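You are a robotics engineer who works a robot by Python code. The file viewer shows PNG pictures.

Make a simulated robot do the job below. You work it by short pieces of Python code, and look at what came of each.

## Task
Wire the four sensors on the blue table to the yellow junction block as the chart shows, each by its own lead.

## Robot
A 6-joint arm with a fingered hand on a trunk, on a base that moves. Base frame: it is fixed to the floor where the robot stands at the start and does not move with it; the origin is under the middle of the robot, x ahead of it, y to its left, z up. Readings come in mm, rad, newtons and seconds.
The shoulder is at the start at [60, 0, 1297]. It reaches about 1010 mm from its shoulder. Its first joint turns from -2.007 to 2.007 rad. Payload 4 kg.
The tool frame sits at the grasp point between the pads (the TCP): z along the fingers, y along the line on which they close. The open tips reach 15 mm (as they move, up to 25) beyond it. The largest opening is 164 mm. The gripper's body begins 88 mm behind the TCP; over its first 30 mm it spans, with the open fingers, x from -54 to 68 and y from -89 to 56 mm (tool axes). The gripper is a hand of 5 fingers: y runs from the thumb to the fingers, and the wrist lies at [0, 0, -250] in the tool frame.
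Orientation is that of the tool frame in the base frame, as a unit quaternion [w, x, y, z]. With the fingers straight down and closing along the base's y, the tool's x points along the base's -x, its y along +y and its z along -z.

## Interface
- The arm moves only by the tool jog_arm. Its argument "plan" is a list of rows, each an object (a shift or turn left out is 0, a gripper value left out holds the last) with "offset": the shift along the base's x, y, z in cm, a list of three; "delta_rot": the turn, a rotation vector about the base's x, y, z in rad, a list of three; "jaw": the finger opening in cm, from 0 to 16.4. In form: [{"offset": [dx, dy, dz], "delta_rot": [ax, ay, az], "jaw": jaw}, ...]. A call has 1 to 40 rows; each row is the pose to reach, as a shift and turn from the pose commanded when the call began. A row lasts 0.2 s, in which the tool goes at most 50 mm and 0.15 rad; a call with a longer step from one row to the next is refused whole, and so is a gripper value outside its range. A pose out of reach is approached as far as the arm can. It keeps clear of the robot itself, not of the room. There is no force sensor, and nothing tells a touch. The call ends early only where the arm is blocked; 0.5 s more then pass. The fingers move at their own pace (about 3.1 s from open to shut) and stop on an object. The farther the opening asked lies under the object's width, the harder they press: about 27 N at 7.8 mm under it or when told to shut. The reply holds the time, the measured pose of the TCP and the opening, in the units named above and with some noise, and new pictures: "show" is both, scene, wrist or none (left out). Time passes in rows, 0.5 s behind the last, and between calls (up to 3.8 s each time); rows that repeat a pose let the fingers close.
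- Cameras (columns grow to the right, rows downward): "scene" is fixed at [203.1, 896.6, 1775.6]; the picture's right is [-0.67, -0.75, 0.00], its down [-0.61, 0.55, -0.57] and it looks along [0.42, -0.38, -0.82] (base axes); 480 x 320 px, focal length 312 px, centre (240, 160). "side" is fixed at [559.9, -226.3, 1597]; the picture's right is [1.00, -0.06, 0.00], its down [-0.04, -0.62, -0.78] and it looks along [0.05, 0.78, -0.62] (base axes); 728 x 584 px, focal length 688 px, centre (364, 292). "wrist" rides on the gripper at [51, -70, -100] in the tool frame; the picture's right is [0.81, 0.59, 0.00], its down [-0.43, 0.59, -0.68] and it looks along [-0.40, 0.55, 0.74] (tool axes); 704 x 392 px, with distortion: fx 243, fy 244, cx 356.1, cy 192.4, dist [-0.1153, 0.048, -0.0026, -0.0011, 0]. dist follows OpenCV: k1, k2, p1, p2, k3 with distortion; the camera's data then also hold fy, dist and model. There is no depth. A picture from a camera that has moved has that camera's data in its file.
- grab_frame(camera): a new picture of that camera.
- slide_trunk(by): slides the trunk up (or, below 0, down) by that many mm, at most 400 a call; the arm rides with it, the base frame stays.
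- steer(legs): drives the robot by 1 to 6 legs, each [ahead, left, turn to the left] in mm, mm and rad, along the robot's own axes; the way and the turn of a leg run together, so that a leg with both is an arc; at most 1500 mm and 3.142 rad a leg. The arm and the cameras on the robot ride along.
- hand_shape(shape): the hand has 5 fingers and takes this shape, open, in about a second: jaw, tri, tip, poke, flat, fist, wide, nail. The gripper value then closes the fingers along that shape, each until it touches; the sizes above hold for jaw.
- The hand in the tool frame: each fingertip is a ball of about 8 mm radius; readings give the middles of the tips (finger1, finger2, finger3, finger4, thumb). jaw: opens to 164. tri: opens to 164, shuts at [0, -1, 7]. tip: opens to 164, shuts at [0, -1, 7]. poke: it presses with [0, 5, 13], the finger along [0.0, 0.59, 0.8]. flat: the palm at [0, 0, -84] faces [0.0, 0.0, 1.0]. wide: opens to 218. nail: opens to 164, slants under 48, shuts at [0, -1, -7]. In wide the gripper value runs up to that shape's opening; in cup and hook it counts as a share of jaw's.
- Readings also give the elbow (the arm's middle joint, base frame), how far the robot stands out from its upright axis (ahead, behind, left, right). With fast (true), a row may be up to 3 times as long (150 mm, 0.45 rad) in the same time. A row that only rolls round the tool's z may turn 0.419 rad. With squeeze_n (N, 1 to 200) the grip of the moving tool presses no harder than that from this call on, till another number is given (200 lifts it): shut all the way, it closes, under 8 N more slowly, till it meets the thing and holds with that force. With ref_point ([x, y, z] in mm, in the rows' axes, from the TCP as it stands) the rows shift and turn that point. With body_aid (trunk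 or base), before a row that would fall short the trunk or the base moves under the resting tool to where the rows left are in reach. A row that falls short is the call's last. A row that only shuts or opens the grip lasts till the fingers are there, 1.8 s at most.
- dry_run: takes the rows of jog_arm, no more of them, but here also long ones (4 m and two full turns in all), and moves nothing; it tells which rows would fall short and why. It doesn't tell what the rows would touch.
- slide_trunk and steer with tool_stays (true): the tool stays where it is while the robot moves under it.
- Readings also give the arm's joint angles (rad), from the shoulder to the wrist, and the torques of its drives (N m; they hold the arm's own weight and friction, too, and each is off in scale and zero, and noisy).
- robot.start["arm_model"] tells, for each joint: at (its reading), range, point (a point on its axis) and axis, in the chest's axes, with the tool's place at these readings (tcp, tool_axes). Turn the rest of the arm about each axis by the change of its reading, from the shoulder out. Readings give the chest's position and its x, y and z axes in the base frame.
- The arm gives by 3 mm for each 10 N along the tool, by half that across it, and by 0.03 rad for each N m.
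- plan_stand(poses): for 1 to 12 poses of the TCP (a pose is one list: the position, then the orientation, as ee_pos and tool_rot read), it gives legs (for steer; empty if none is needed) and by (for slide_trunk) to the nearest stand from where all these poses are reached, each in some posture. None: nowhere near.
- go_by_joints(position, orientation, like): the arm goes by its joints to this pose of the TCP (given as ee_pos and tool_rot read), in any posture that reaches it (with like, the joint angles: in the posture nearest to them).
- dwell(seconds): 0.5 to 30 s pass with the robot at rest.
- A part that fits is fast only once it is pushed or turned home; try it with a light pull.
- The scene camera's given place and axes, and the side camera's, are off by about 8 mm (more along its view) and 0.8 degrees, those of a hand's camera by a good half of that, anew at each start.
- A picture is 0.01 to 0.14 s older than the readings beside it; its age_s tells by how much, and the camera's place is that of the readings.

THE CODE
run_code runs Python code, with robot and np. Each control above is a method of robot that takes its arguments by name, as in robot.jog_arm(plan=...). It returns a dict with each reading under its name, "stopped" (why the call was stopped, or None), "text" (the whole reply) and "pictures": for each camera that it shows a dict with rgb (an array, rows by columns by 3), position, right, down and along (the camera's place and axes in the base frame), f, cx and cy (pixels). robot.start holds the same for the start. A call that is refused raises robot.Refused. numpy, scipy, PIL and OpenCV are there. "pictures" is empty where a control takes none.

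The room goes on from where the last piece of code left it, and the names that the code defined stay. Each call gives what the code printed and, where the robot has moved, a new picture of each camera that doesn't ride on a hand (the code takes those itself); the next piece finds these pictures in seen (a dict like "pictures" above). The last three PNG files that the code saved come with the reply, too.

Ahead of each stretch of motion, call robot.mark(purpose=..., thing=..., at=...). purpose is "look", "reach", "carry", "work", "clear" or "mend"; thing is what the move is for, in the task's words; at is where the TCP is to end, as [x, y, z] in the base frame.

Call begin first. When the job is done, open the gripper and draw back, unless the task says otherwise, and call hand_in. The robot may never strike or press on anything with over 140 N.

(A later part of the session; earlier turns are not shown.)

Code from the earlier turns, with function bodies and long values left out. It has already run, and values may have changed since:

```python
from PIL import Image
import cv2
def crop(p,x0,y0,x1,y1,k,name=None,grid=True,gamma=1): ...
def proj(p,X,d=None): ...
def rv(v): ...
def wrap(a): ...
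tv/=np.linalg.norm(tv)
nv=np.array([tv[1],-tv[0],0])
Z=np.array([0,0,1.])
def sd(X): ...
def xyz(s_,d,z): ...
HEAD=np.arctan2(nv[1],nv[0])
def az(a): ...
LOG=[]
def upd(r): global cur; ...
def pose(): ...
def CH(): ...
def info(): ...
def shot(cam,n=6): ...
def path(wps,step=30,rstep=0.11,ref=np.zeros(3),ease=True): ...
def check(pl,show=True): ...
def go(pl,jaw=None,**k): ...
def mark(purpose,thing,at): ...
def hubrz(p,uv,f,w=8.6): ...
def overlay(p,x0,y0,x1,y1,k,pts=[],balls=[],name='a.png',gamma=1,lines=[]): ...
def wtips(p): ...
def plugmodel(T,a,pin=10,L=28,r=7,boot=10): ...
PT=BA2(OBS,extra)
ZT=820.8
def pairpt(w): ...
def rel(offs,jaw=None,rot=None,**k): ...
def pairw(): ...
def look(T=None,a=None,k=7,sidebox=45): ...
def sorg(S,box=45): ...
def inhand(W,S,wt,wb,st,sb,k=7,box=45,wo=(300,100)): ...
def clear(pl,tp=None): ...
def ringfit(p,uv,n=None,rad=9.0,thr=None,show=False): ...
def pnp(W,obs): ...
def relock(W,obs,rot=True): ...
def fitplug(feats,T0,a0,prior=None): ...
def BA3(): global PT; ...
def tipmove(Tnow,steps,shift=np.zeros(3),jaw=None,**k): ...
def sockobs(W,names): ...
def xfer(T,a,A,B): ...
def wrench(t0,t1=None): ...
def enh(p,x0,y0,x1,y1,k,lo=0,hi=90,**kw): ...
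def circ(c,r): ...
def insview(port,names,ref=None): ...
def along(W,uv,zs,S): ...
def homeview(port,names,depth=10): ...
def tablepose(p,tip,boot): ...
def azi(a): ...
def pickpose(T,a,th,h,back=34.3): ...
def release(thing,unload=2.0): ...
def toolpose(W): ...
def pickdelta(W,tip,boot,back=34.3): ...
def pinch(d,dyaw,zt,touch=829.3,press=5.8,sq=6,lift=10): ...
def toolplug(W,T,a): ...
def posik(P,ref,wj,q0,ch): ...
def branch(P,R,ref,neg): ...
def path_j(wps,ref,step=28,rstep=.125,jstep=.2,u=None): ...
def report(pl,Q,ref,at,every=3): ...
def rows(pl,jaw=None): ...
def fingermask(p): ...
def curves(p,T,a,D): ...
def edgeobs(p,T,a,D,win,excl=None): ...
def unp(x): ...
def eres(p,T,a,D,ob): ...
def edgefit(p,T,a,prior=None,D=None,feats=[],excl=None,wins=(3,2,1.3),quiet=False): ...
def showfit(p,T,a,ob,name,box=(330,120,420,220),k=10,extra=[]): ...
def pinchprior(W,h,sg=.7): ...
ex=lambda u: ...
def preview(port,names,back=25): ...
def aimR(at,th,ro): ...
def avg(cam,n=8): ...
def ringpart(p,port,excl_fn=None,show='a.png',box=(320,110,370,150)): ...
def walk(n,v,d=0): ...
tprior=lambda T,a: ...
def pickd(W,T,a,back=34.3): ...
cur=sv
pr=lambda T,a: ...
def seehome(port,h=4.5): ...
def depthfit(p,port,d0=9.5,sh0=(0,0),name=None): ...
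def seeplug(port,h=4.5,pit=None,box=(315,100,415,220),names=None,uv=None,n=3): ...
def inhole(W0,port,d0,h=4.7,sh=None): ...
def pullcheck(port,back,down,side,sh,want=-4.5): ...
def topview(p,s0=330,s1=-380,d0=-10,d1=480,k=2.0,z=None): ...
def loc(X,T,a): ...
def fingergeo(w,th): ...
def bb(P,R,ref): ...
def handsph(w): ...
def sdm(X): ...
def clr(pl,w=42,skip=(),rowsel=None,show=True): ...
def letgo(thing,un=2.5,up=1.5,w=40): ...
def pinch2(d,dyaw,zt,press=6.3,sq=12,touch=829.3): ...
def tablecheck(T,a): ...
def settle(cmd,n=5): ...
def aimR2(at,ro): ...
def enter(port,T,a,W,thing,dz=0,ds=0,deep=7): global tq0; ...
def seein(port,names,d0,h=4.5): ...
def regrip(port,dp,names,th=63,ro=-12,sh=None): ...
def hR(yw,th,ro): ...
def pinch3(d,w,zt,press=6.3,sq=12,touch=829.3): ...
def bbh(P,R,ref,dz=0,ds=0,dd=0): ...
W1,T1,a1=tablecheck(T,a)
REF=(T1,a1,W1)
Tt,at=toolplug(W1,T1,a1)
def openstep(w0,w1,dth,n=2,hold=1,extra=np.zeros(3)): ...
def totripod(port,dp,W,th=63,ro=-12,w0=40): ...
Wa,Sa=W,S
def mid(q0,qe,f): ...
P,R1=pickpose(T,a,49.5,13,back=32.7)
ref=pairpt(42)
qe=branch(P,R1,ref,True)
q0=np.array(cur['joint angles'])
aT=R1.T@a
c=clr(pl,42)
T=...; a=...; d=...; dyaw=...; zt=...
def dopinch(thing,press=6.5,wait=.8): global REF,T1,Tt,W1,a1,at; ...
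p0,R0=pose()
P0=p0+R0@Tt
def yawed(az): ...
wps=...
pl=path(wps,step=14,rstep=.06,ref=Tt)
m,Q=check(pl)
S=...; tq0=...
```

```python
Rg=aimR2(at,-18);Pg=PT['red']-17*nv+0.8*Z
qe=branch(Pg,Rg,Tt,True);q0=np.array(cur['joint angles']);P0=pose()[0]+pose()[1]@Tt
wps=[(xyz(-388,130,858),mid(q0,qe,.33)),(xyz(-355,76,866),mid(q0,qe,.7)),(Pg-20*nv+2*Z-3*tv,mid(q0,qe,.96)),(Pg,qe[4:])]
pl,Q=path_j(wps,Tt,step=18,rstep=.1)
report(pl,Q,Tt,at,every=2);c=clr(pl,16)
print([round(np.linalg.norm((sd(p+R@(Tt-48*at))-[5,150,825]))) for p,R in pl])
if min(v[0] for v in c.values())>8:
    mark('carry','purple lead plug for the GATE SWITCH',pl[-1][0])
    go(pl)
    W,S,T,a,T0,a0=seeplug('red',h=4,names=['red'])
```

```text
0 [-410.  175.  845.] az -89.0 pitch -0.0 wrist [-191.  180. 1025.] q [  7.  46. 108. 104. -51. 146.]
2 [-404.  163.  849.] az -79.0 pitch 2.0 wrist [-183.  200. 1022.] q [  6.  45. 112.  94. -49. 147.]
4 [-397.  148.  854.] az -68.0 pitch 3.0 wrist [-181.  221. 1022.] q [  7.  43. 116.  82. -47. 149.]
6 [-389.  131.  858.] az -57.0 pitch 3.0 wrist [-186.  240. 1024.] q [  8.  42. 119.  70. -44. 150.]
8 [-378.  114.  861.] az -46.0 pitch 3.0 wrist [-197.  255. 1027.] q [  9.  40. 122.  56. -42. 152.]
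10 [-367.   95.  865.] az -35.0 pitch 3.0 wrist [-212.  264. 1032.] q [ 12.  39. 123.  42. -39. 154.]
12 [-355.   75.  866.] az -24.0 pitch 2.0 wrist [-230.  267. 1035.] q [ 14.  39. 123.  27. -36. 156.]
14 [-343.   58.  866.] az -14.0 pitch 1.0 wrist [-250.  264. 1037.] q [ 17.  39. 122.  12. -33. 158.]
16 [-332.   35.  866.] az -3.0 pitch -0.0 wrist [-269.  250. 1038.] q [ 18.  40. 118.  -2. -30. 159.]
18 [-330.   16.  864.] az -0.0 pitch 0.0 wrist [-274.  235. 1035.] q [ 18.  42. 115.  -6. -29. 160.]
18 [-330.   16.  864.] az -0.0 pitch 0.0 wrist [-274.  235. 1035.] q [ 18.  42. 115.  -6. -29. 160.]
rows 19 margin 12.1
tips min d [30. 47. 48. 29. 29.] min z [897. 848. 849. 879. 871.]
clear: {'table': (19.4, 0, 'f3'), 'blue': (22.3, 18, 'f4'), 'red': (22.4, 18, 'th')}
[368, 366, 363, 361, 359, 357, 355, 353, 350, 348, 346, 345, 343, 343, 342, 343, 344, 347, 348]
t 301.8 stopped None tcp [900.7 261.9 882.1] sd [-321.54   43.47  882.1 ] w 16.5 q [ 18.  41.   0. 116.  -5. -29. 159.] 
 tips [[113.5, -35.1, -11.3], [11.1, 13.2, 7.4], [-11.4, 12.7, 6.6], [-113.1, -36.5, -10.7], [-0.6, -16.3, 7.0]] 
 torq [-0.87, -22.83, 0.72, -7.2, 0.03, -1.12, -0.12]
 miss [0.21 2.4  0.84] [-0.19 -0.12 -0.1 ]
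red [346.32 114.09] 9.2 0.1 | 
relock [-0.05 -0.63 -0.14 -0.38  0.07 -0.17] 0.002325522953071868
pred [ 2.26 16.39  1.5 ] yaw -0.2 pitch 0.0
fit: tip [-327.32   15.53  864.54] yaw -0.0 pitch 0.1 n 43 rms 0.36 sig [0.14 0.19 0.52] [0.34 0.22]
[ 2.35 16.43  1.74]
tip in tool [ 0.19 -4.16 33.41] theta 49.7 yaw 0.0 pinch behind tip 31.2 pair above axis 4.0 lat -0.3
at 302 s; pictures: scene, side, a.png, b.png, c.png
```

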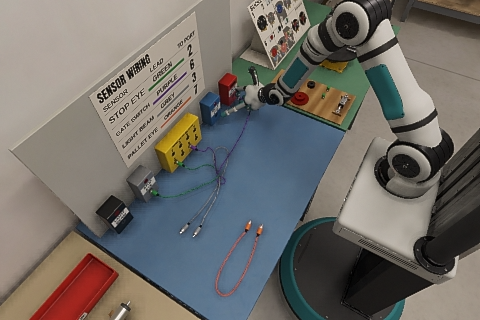

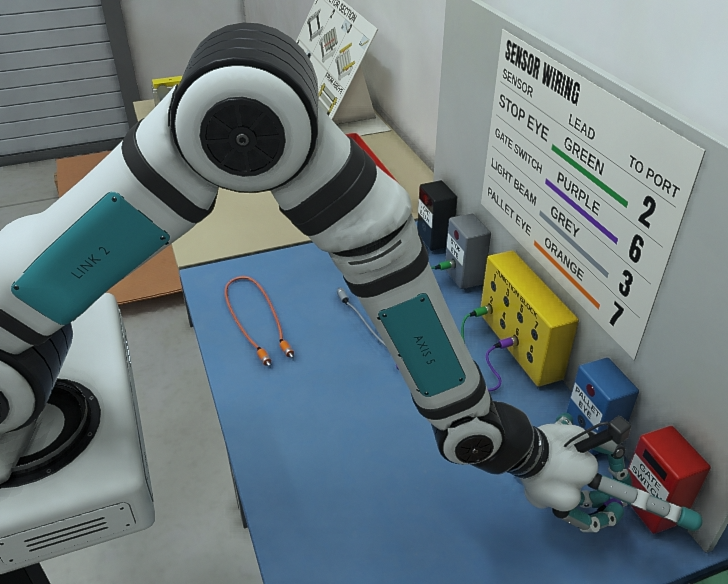

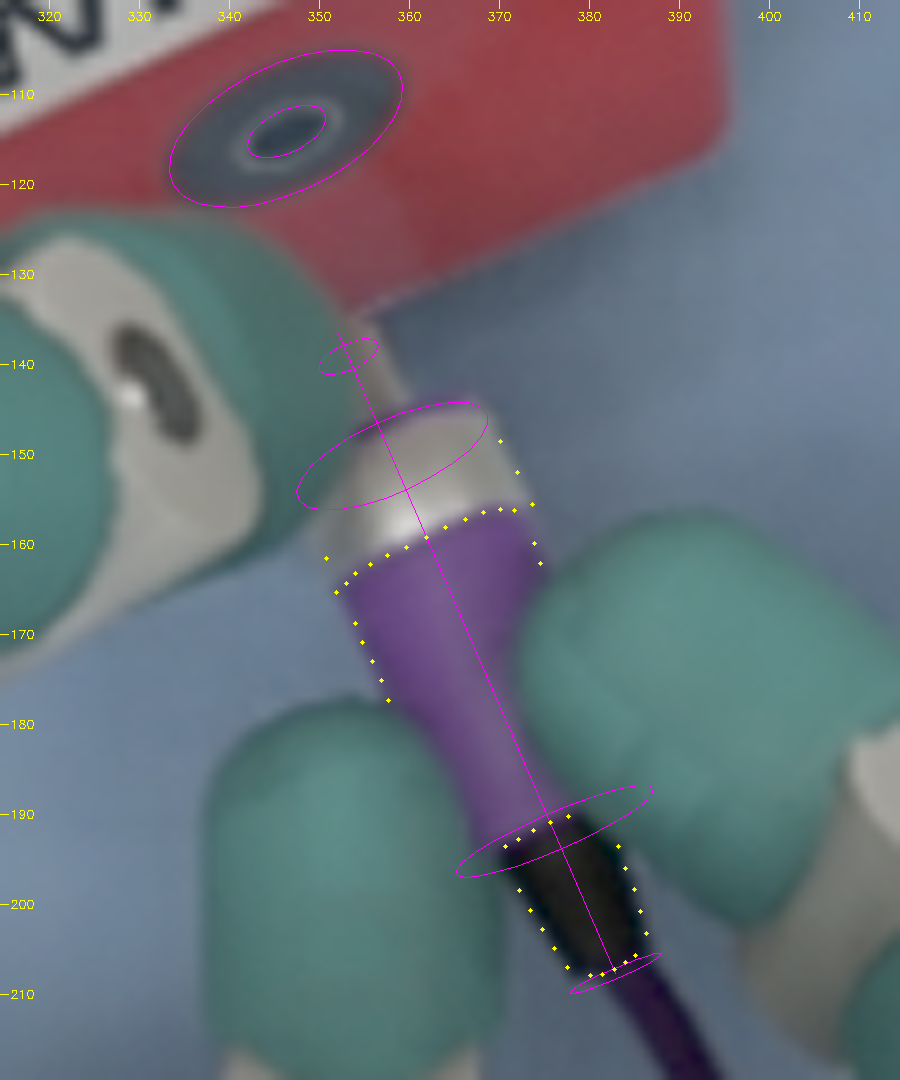

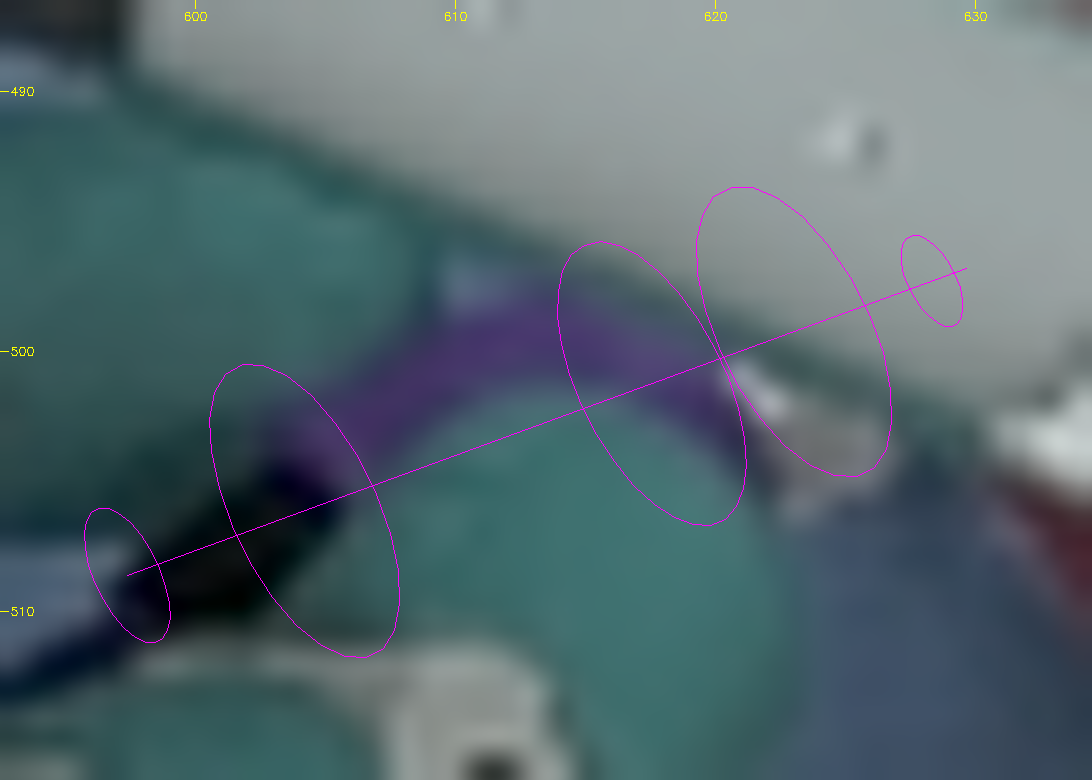

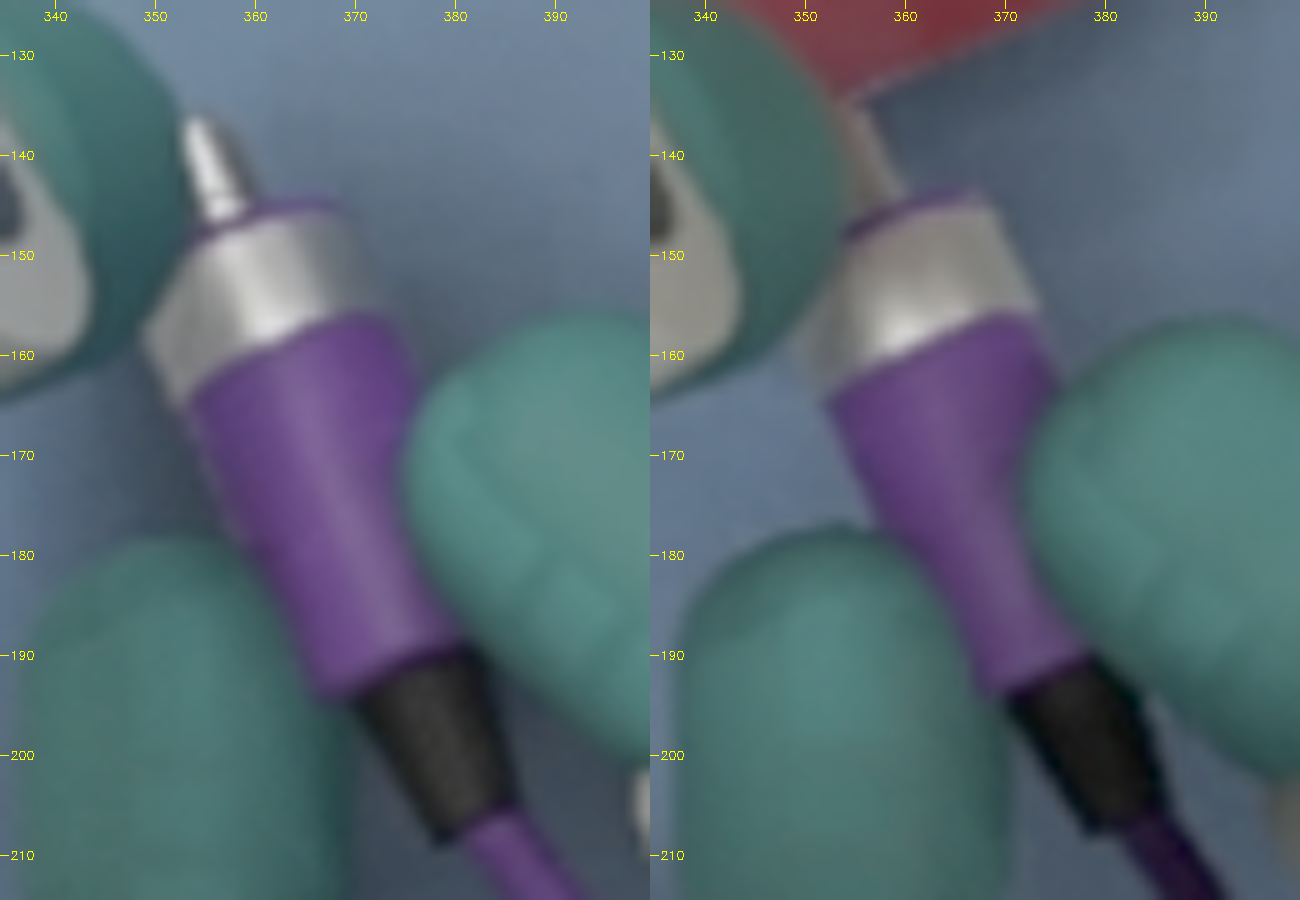

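```python
ims=[]
for n in('red','blue'):
    u,v=proj(Sa,PT[n]).astype(int)
    ims.append(overlay(Sa,u-12,v-12,u+12,v+12,24,pts=[PT[n]],lines=[circ(PT[n],9)],name=None,gamma=.7))
    try: print(n,sockobs(Sa,[n]),proj(Sa,PT[n]))
    except Exception as e: print(e)
Image.fromarray(np.hstack(ims)).save('a.png')
Ts,as_,ob=edgefit(S,T,a,prior=lambda T_,a_:np.r_[(a_-a)/.004,(T_-T)/2.],wins=(1.8,1.2,1))
print(sd(Ts)-sd(PT['red']))
u,v=proj(S,T-22*a).astype(int);showfit(S,Ts,as_,ob,'b.png',box=(u-21,v-15,u+21,v+15),k=26)
```

```text
red [641.35 495.32] 8.84 0.06 | 
red {'red': array([641.35, 495.32])} [641.33 495.18]
blue [581.05 420.84] 9.02 0.08 | 
blue {'blue': array([581.05, 420.84])} [580.9  420.67]
fit: tip [-328.18   16.14  863.84] yaw -0.0 pitch 0.2 n 27 rms 0.37 sig [0.8  1.14 1.72] [0.23 0.23]
[ 1.5  17.03  1.04]
at 302 s; pictures: a.png, b.png
```

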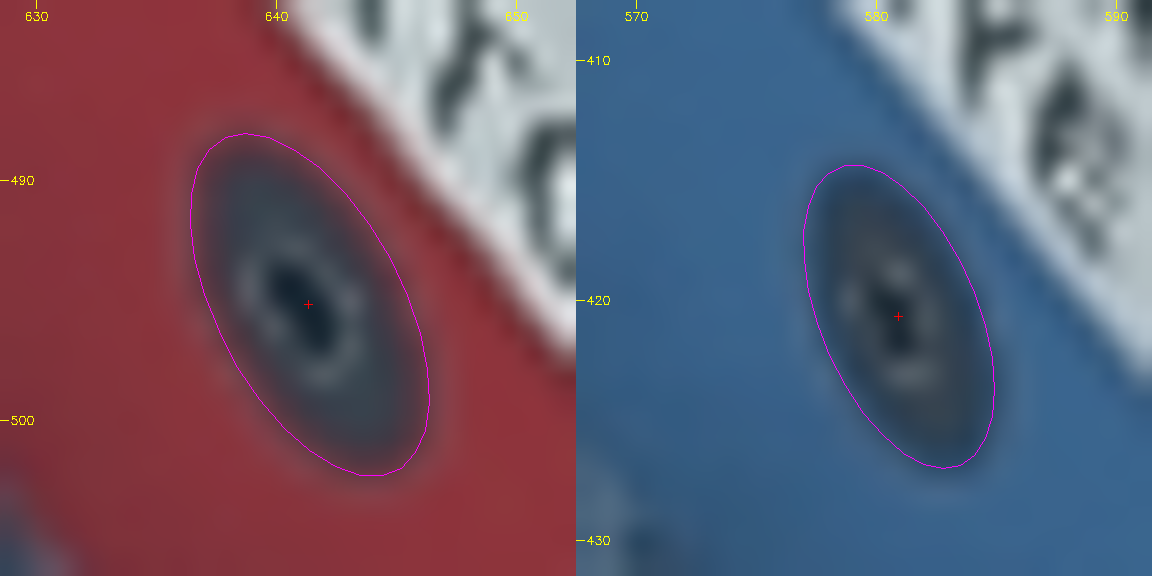

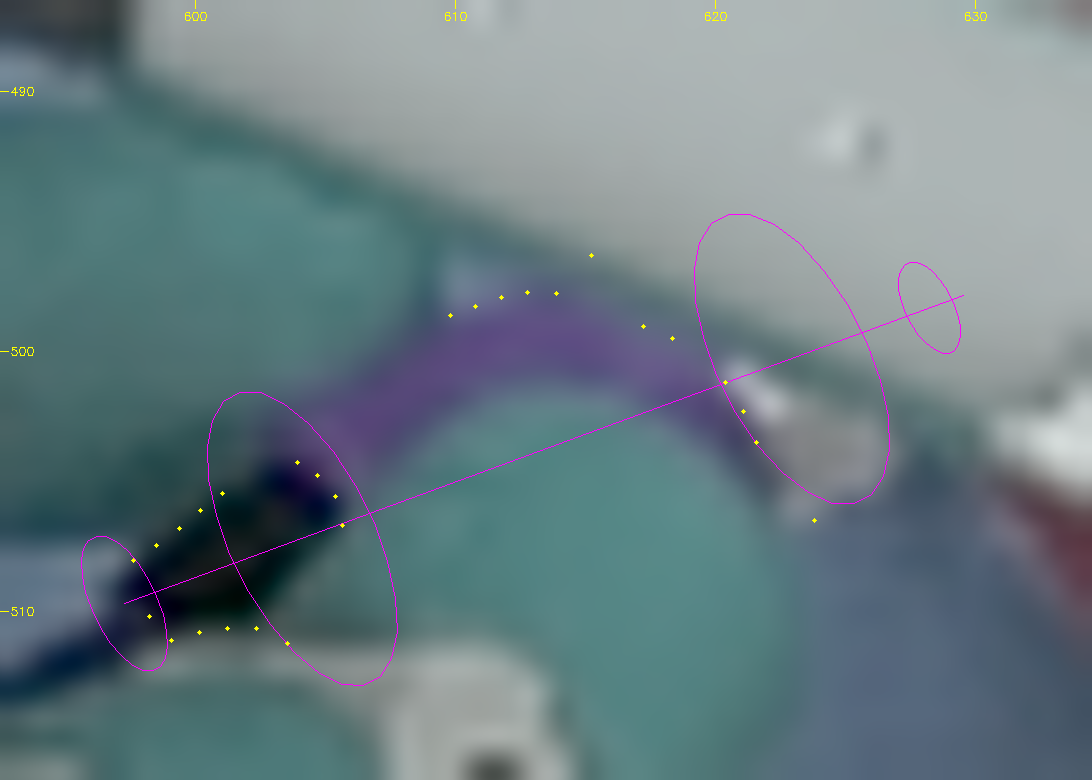

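```python
T=T-.45*tv-.8*Z
enter('red',T,a,W,'purple lead plug into the GATE SWITCH',dz=.3)
W,S,dp=seein('red',None,3.)
```

```text
t 303.6 stopped None tcp [920.8 264.9 881.1] sd [-324.53   23.37  881.1 ] w 16.6 q [ 18.  43.   0. 112.  -5. -27. 159.] 
 tips [[113.5, -35.1, -11.3], [9.9, 14.0, 6.3], [-11.2, 13.6, 7.6], [-113.1, -36.5, -10.7], [-0.6, -16.3, 7.0]] 
 torq [-2.69, -26.16, 0.99, -11.13, -0.14, -2.21, -0.14]
force by hand: push 5.7 left 0.8 up 1.6
pair [ 1.11 28.    3.85]
red depth 2.5 shift [-1.13 -0.46] n 8 15 rms 0.19
relock [-0.3  -0.59 -0.2  -0.36  0.22 -0.09] 0.0022385066462788927
pair by picture [ 1.63 29.04  4.56]
at 304 s; pictures: scene, side, a.png, b.png
```

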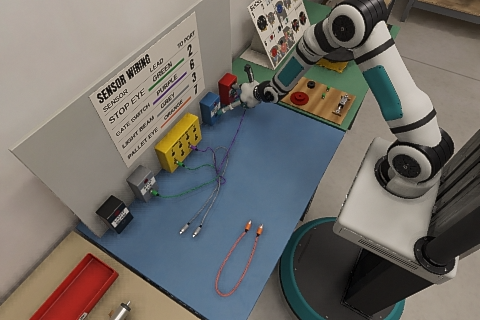

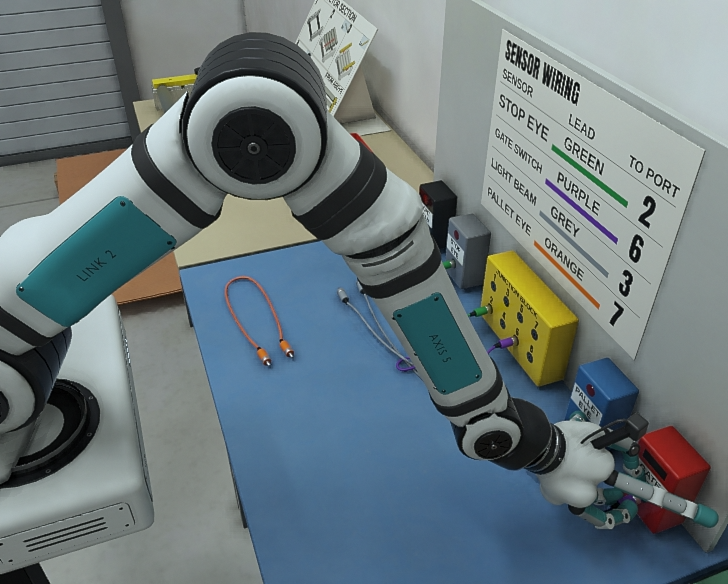

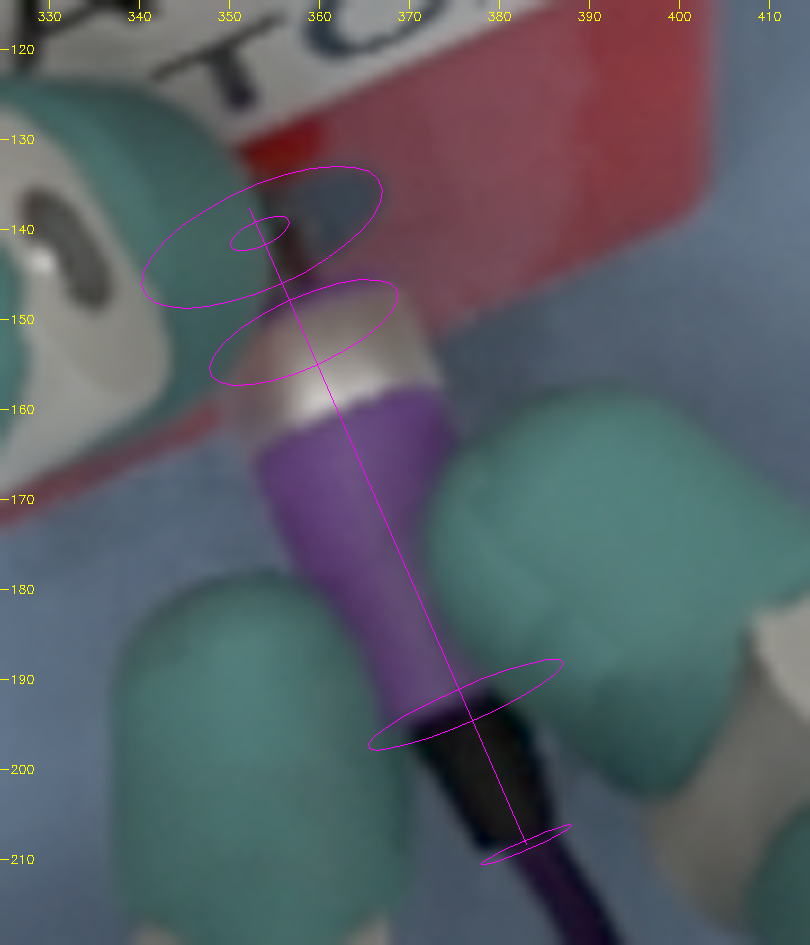

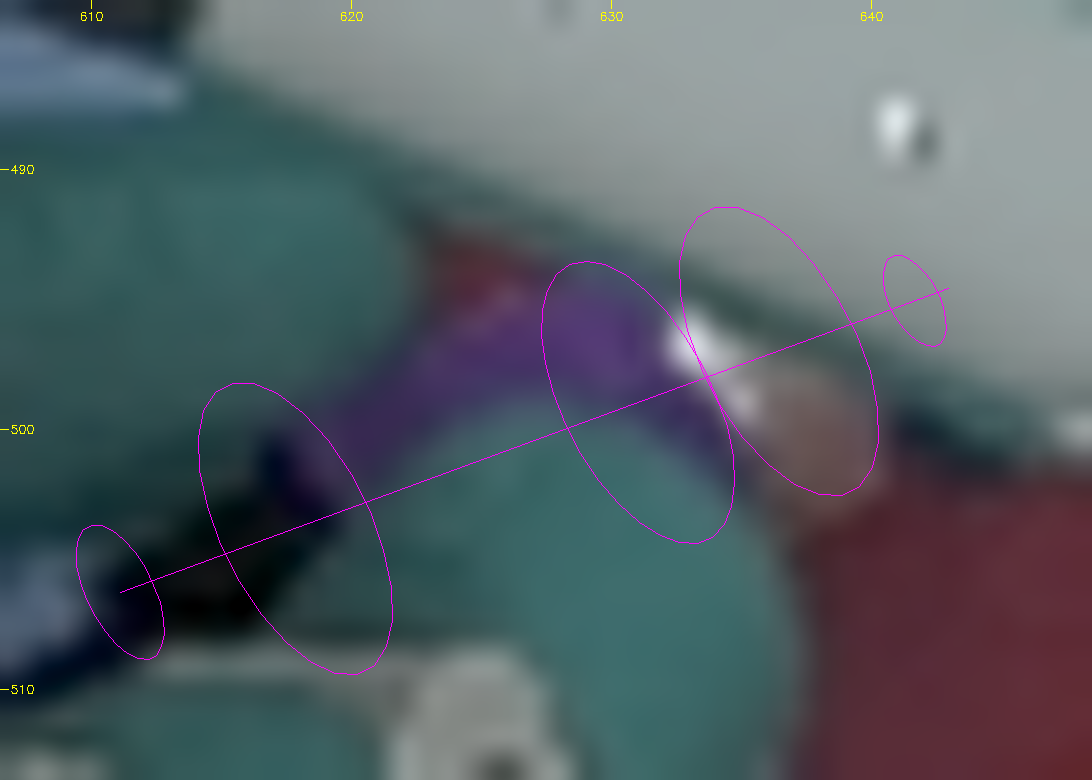

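```python
mark('work','purple lead plug into the GATE SWITCH',pose()[0]+7*nv)
v=7*nv+1.4*Z
rel([v*.3,v*.6,v*.85,v]);wrench(tq0)
W,S,dp=seein('red',None,6.)
```

```text
t 304.9 stopped None tcp [921.7 266.  880.1] sd [-323.74   22.18  880.1 ] w 16.6 q [ 17.  43.   0. 111.  -4. -25. 159.] 
 tips [[113.5, -35.1, -11.3], [10.2, 14.8, 7.9], [-11.2, 13.6, 7.6], [-113.1, -36.5, -10.7], [0.3, -15.6, 5.0]] 
 torq [-4.56, -29.19, 0.92, -16.04, -0.58, -3.71, -0.06]
force by hand: push 14.7 left 1.5 up 2.0
red depth 3.25 shift [-0.44  0.36] n 9 15 rms 0.09
relock [ 0.16 -0.27  0.02 -0.16 -0.1  -0.07] 0.0008612154405795992
pair by picture [ 1.62 27.32  3.97]
at 305 s; pictures: scene, side, a.png, b.png
```

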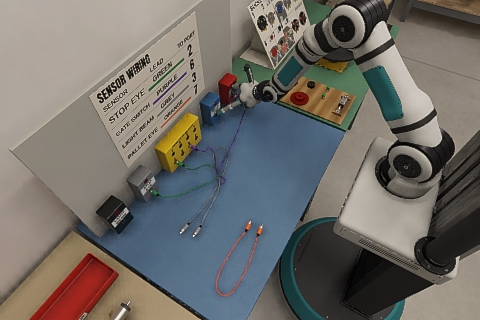

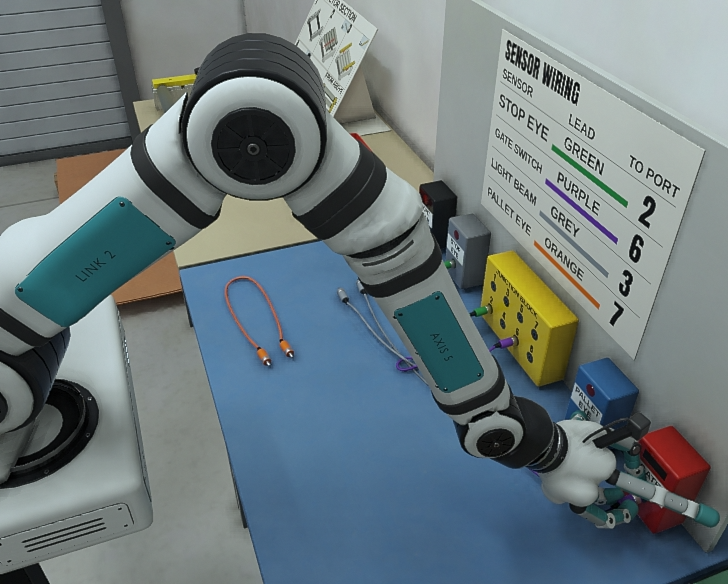

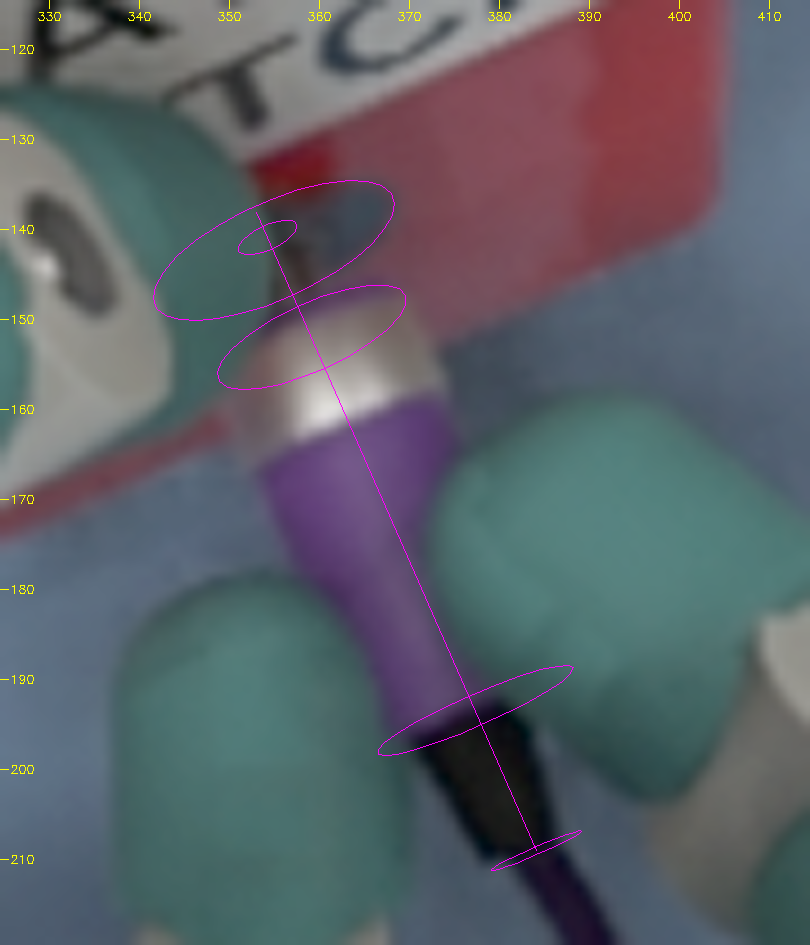

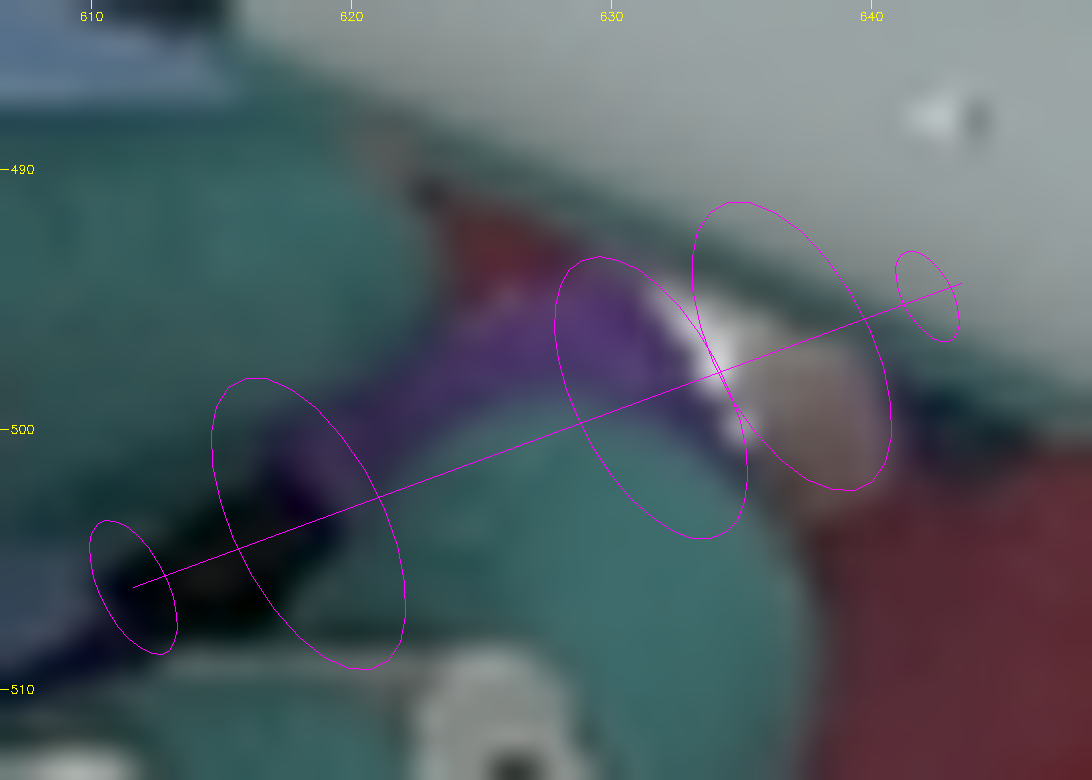

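```python
def handang(R):
    x=R[:,0];f=R@[0,-np.cos(np.radians(49.7)),np.sin(np.radians(49.7))];return np.degrees(wrap(azi(f)-HEAD)).round(1),np.degrees(np.arcsin(f[2])).round(1)
from scipy.spatial.transform import Rotation as Rot_
for r in LOG[-3:]:
    q=r['tool_rot'];R=Rot_.from_quat([q[1],q[2],q[3],q[0]]).as_matrix();print(r['time_s'],handang(R))
W0=shot('wrist',8);S=shot('side',8);print(handang(toolpose(W0)[1]))
dp,cc,sh=depthfit(W0,'red',d0=3.2)
W,T,a=inhole(W0,'red',dp,h=4.,sh=sh)
Image.fromarray(crop(W0,338,125,382,170,22,gamma=.55)).save('c.png')
Ts,as_,ob=edgefit(S,T,a,prior=lambda T_,a_:np.r_[(a_-a)/.04,(T_-T)/1.5],wins=(1.5,1.2,1))
print(sd(Ts)-sd(PT['red']))
u,v=proj(S,T-22*a).astype(int);showfit(S,Ts,as_,ob,'b.png',box=(u-21,v-15,u+21,v+15),k=26)
```

```text
301.8 (np.float64(0.1), np.float64(0.2))
303.6 (np.float64(-0.0), np.float64(-0.5))
304.9 (np.float64(-0.2), np.float64(-0.8))
(np.float64(-0.1), np.float64(-0.9))
red depth 3.1 shift [-0.27  0.52] n 11 15 rms 0.15
relock [ 0.25 -0.19  0.07 -0.11 -0.16 -0.06] 0.0009902760286593093
fit: tip [-329.63   -4.25  866.26] yaw -1.1 pitch 7.4 n 44 rms 0.22 sig [0.16 0.2  1.73] [0.3  2.55]
apex [ 0.04 -3.35  3.46]
tip in tool [ 0.97 -5.16 31.41] theta 42.1 yaw 3.5 pinch behind tip 30.3 pair above axis 4.6 lat 0.4
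fit: tip [-331.17   -3.9   865.37] yaw -2.7 pitch 7.8 n 31 rms 0.35 sig [0.87 1.1  1.48] [1.2 1.7]
[-1.49 -3.01  2.57]
at 305 s; pictures: a.png, c.png, b.png
```

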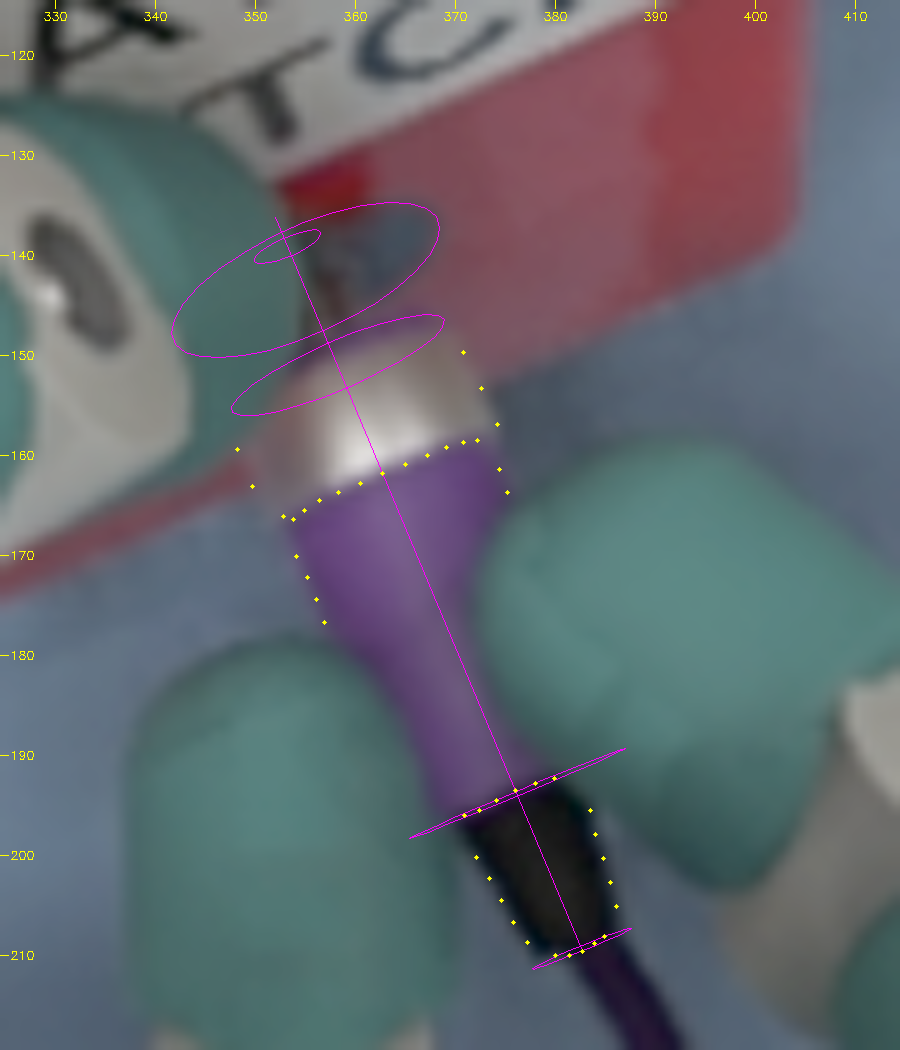

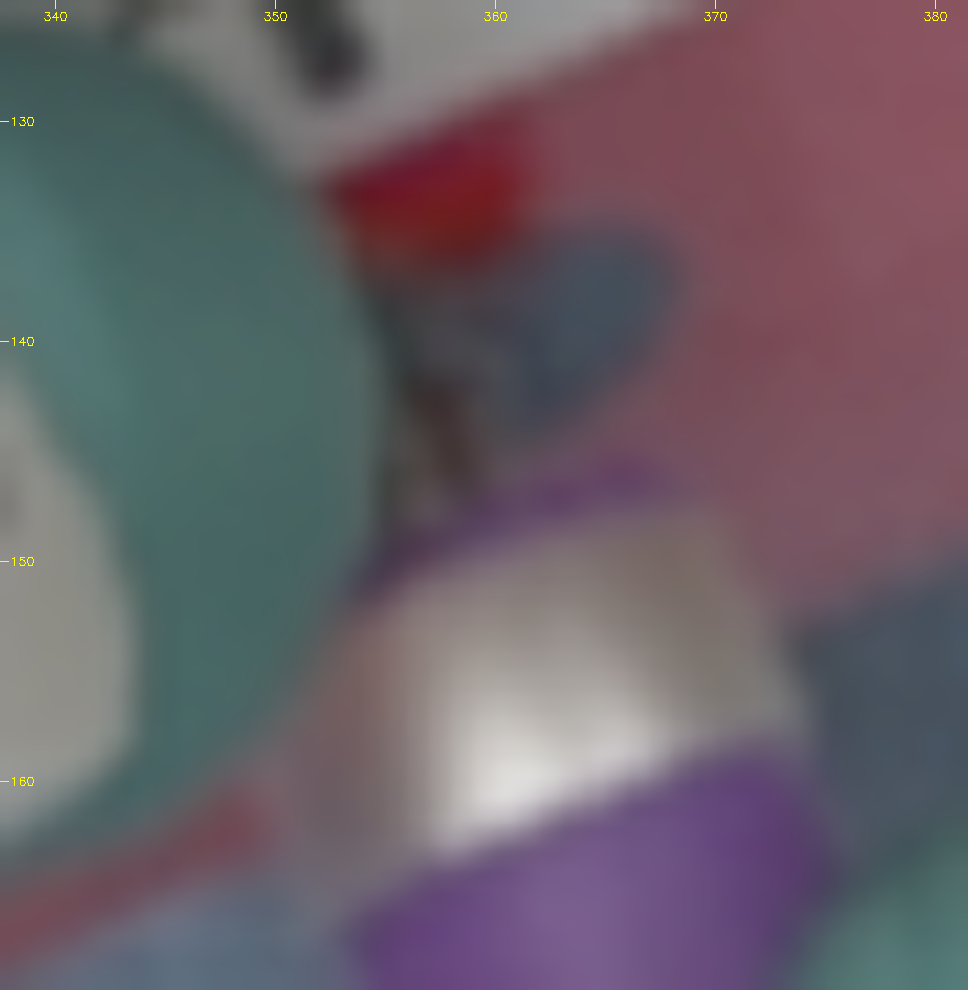

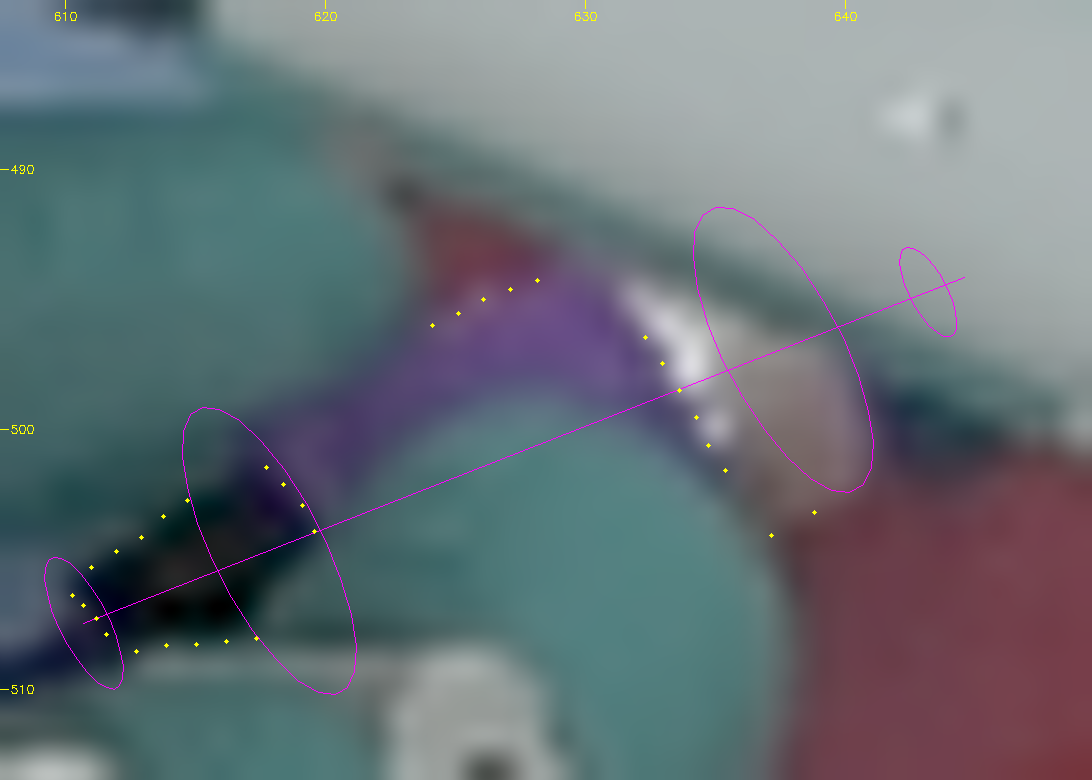

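```python
rel([1*nv+1.3*Z,2*nv+2*Z,2.6*nv+.6*Z,3*nv-.4*Z,3*nv+1*Z]);wrench(tq0)
W,S,dp=seein('red',None,6.)
```

```text
t 306.4 stopped None tcp [922.4 265.5 880.8] sd [-324.43   21.66  880.8 ] w 16.6 q [ 17.  43.   0. 111.  -4. -25. 159.] 
 tips [[113.5, -35.1, -11.3], [10.2, 14.8, 7.9], [-11.0, 13.5, 7.1], [-112.9, -36.2, -11.4], [0.6, -14.1, 6.7]] 
 torq [-5.66, -29.96, 0.64, -18.07, -0.76, -4.52, 0.02]
force by hand: push 19.7 left 1.9 up 1.6
red depth 4.25 shift [1.05 0.6 ] n 13 15 rms 0.15
relock [ 0.37  0.53  0.21  0.33 -0.26  0.07] 0.0020385110495340086
pair by picture [ 1.37 25.96  3.21]
at 306 s; pictures: scene, side, a.png, b.png
```

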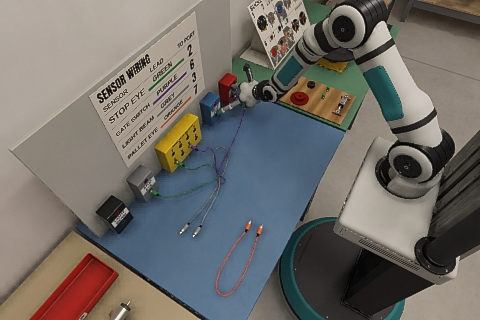

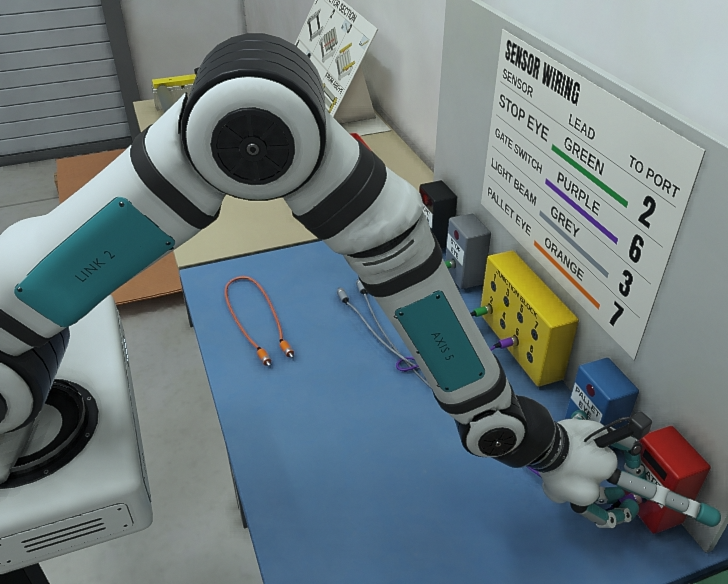

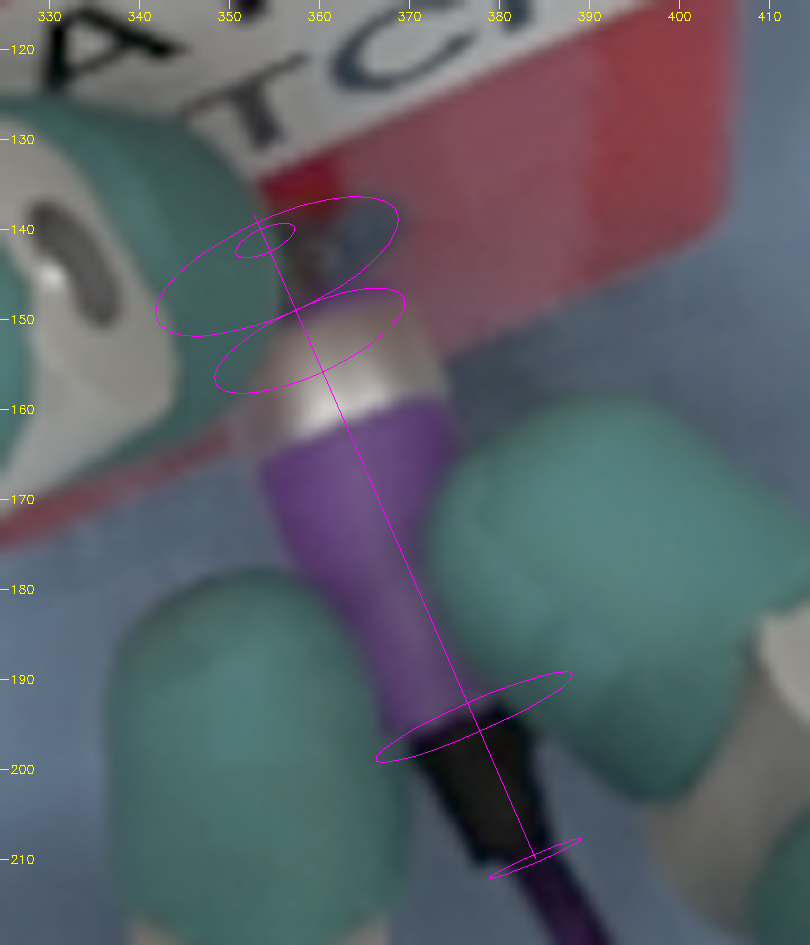

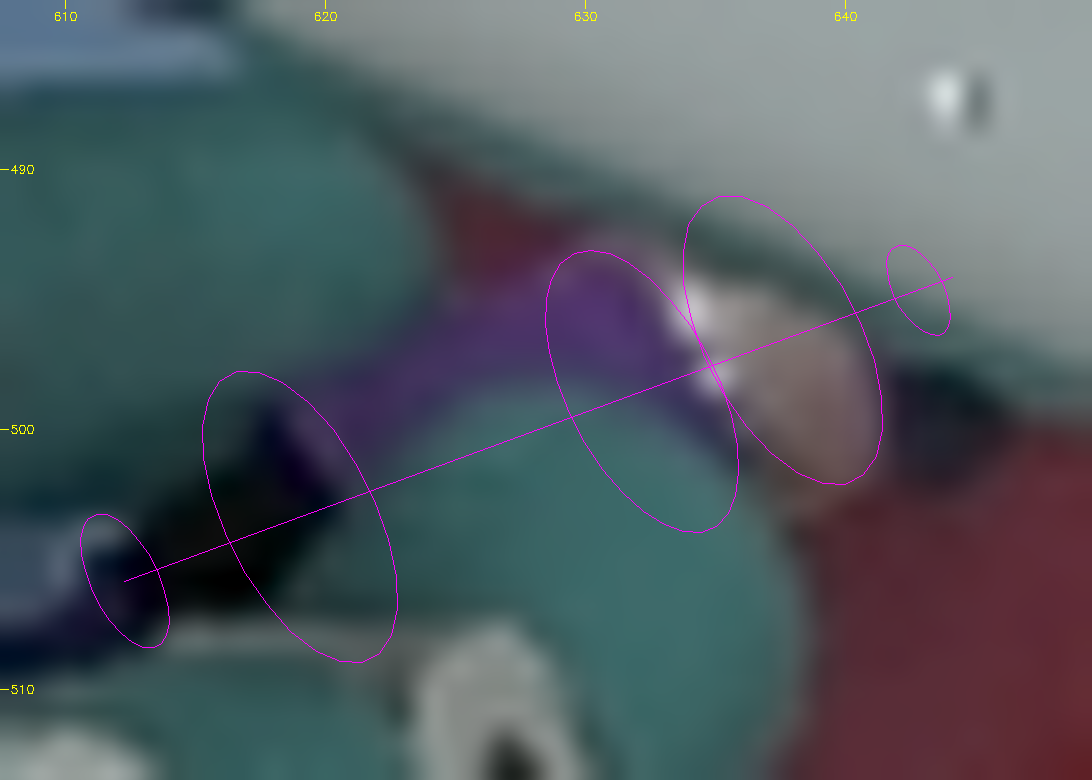

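```python
w=Z*np.radians(1.6)+np.cross(nv,Z)*np.radians(1.4)
e,R=pose();sft=toolpose(W)[0]-e
tipmove(PT['red'],[(.5*nv,w*.5),(1.5*nv+.3*Z,w),(3.5*nv+.9*Z,w),(5*nv+1.3*Z,w)],shift=sft);wrench(tq0)
print(handang(pose()[1]))
W,S,dp=seein('red',None,6.)
```

```text
t 307.7 stopped None tcp [922.8 265.  880.8] sd [-325.02   21.42  880.8 ] w 16.1 q [ 18.  44.   0. 111. -10. -26. 163.] 
 tips [[113.5, -35.1, -11.3], [10.2, 14.8, 7.9], [-12.1, 13.4, 7.4], [-113.6, -36.3, -11.3], [0.6, -14.1, 6.7]] 
 torq [-5.4, -33.78, 0.81, -22.88, -0.37, -5.89, -0.05]
force by hand: push 26.5 left -1.1 up 2.9
(np.float64(1.5), np.float64(0.1))
red depth 4.89 shift [-1.53  2.26] n 13 15 rms 0.22
relock [ 1.1  -0.99  0.25 -0.55 -0.69 -0.29] 0.0042044655368727035
pair by picture [ 1.67 24.65  2.03]
at 308 s; pictures: scene, side, a.png, b.png
```

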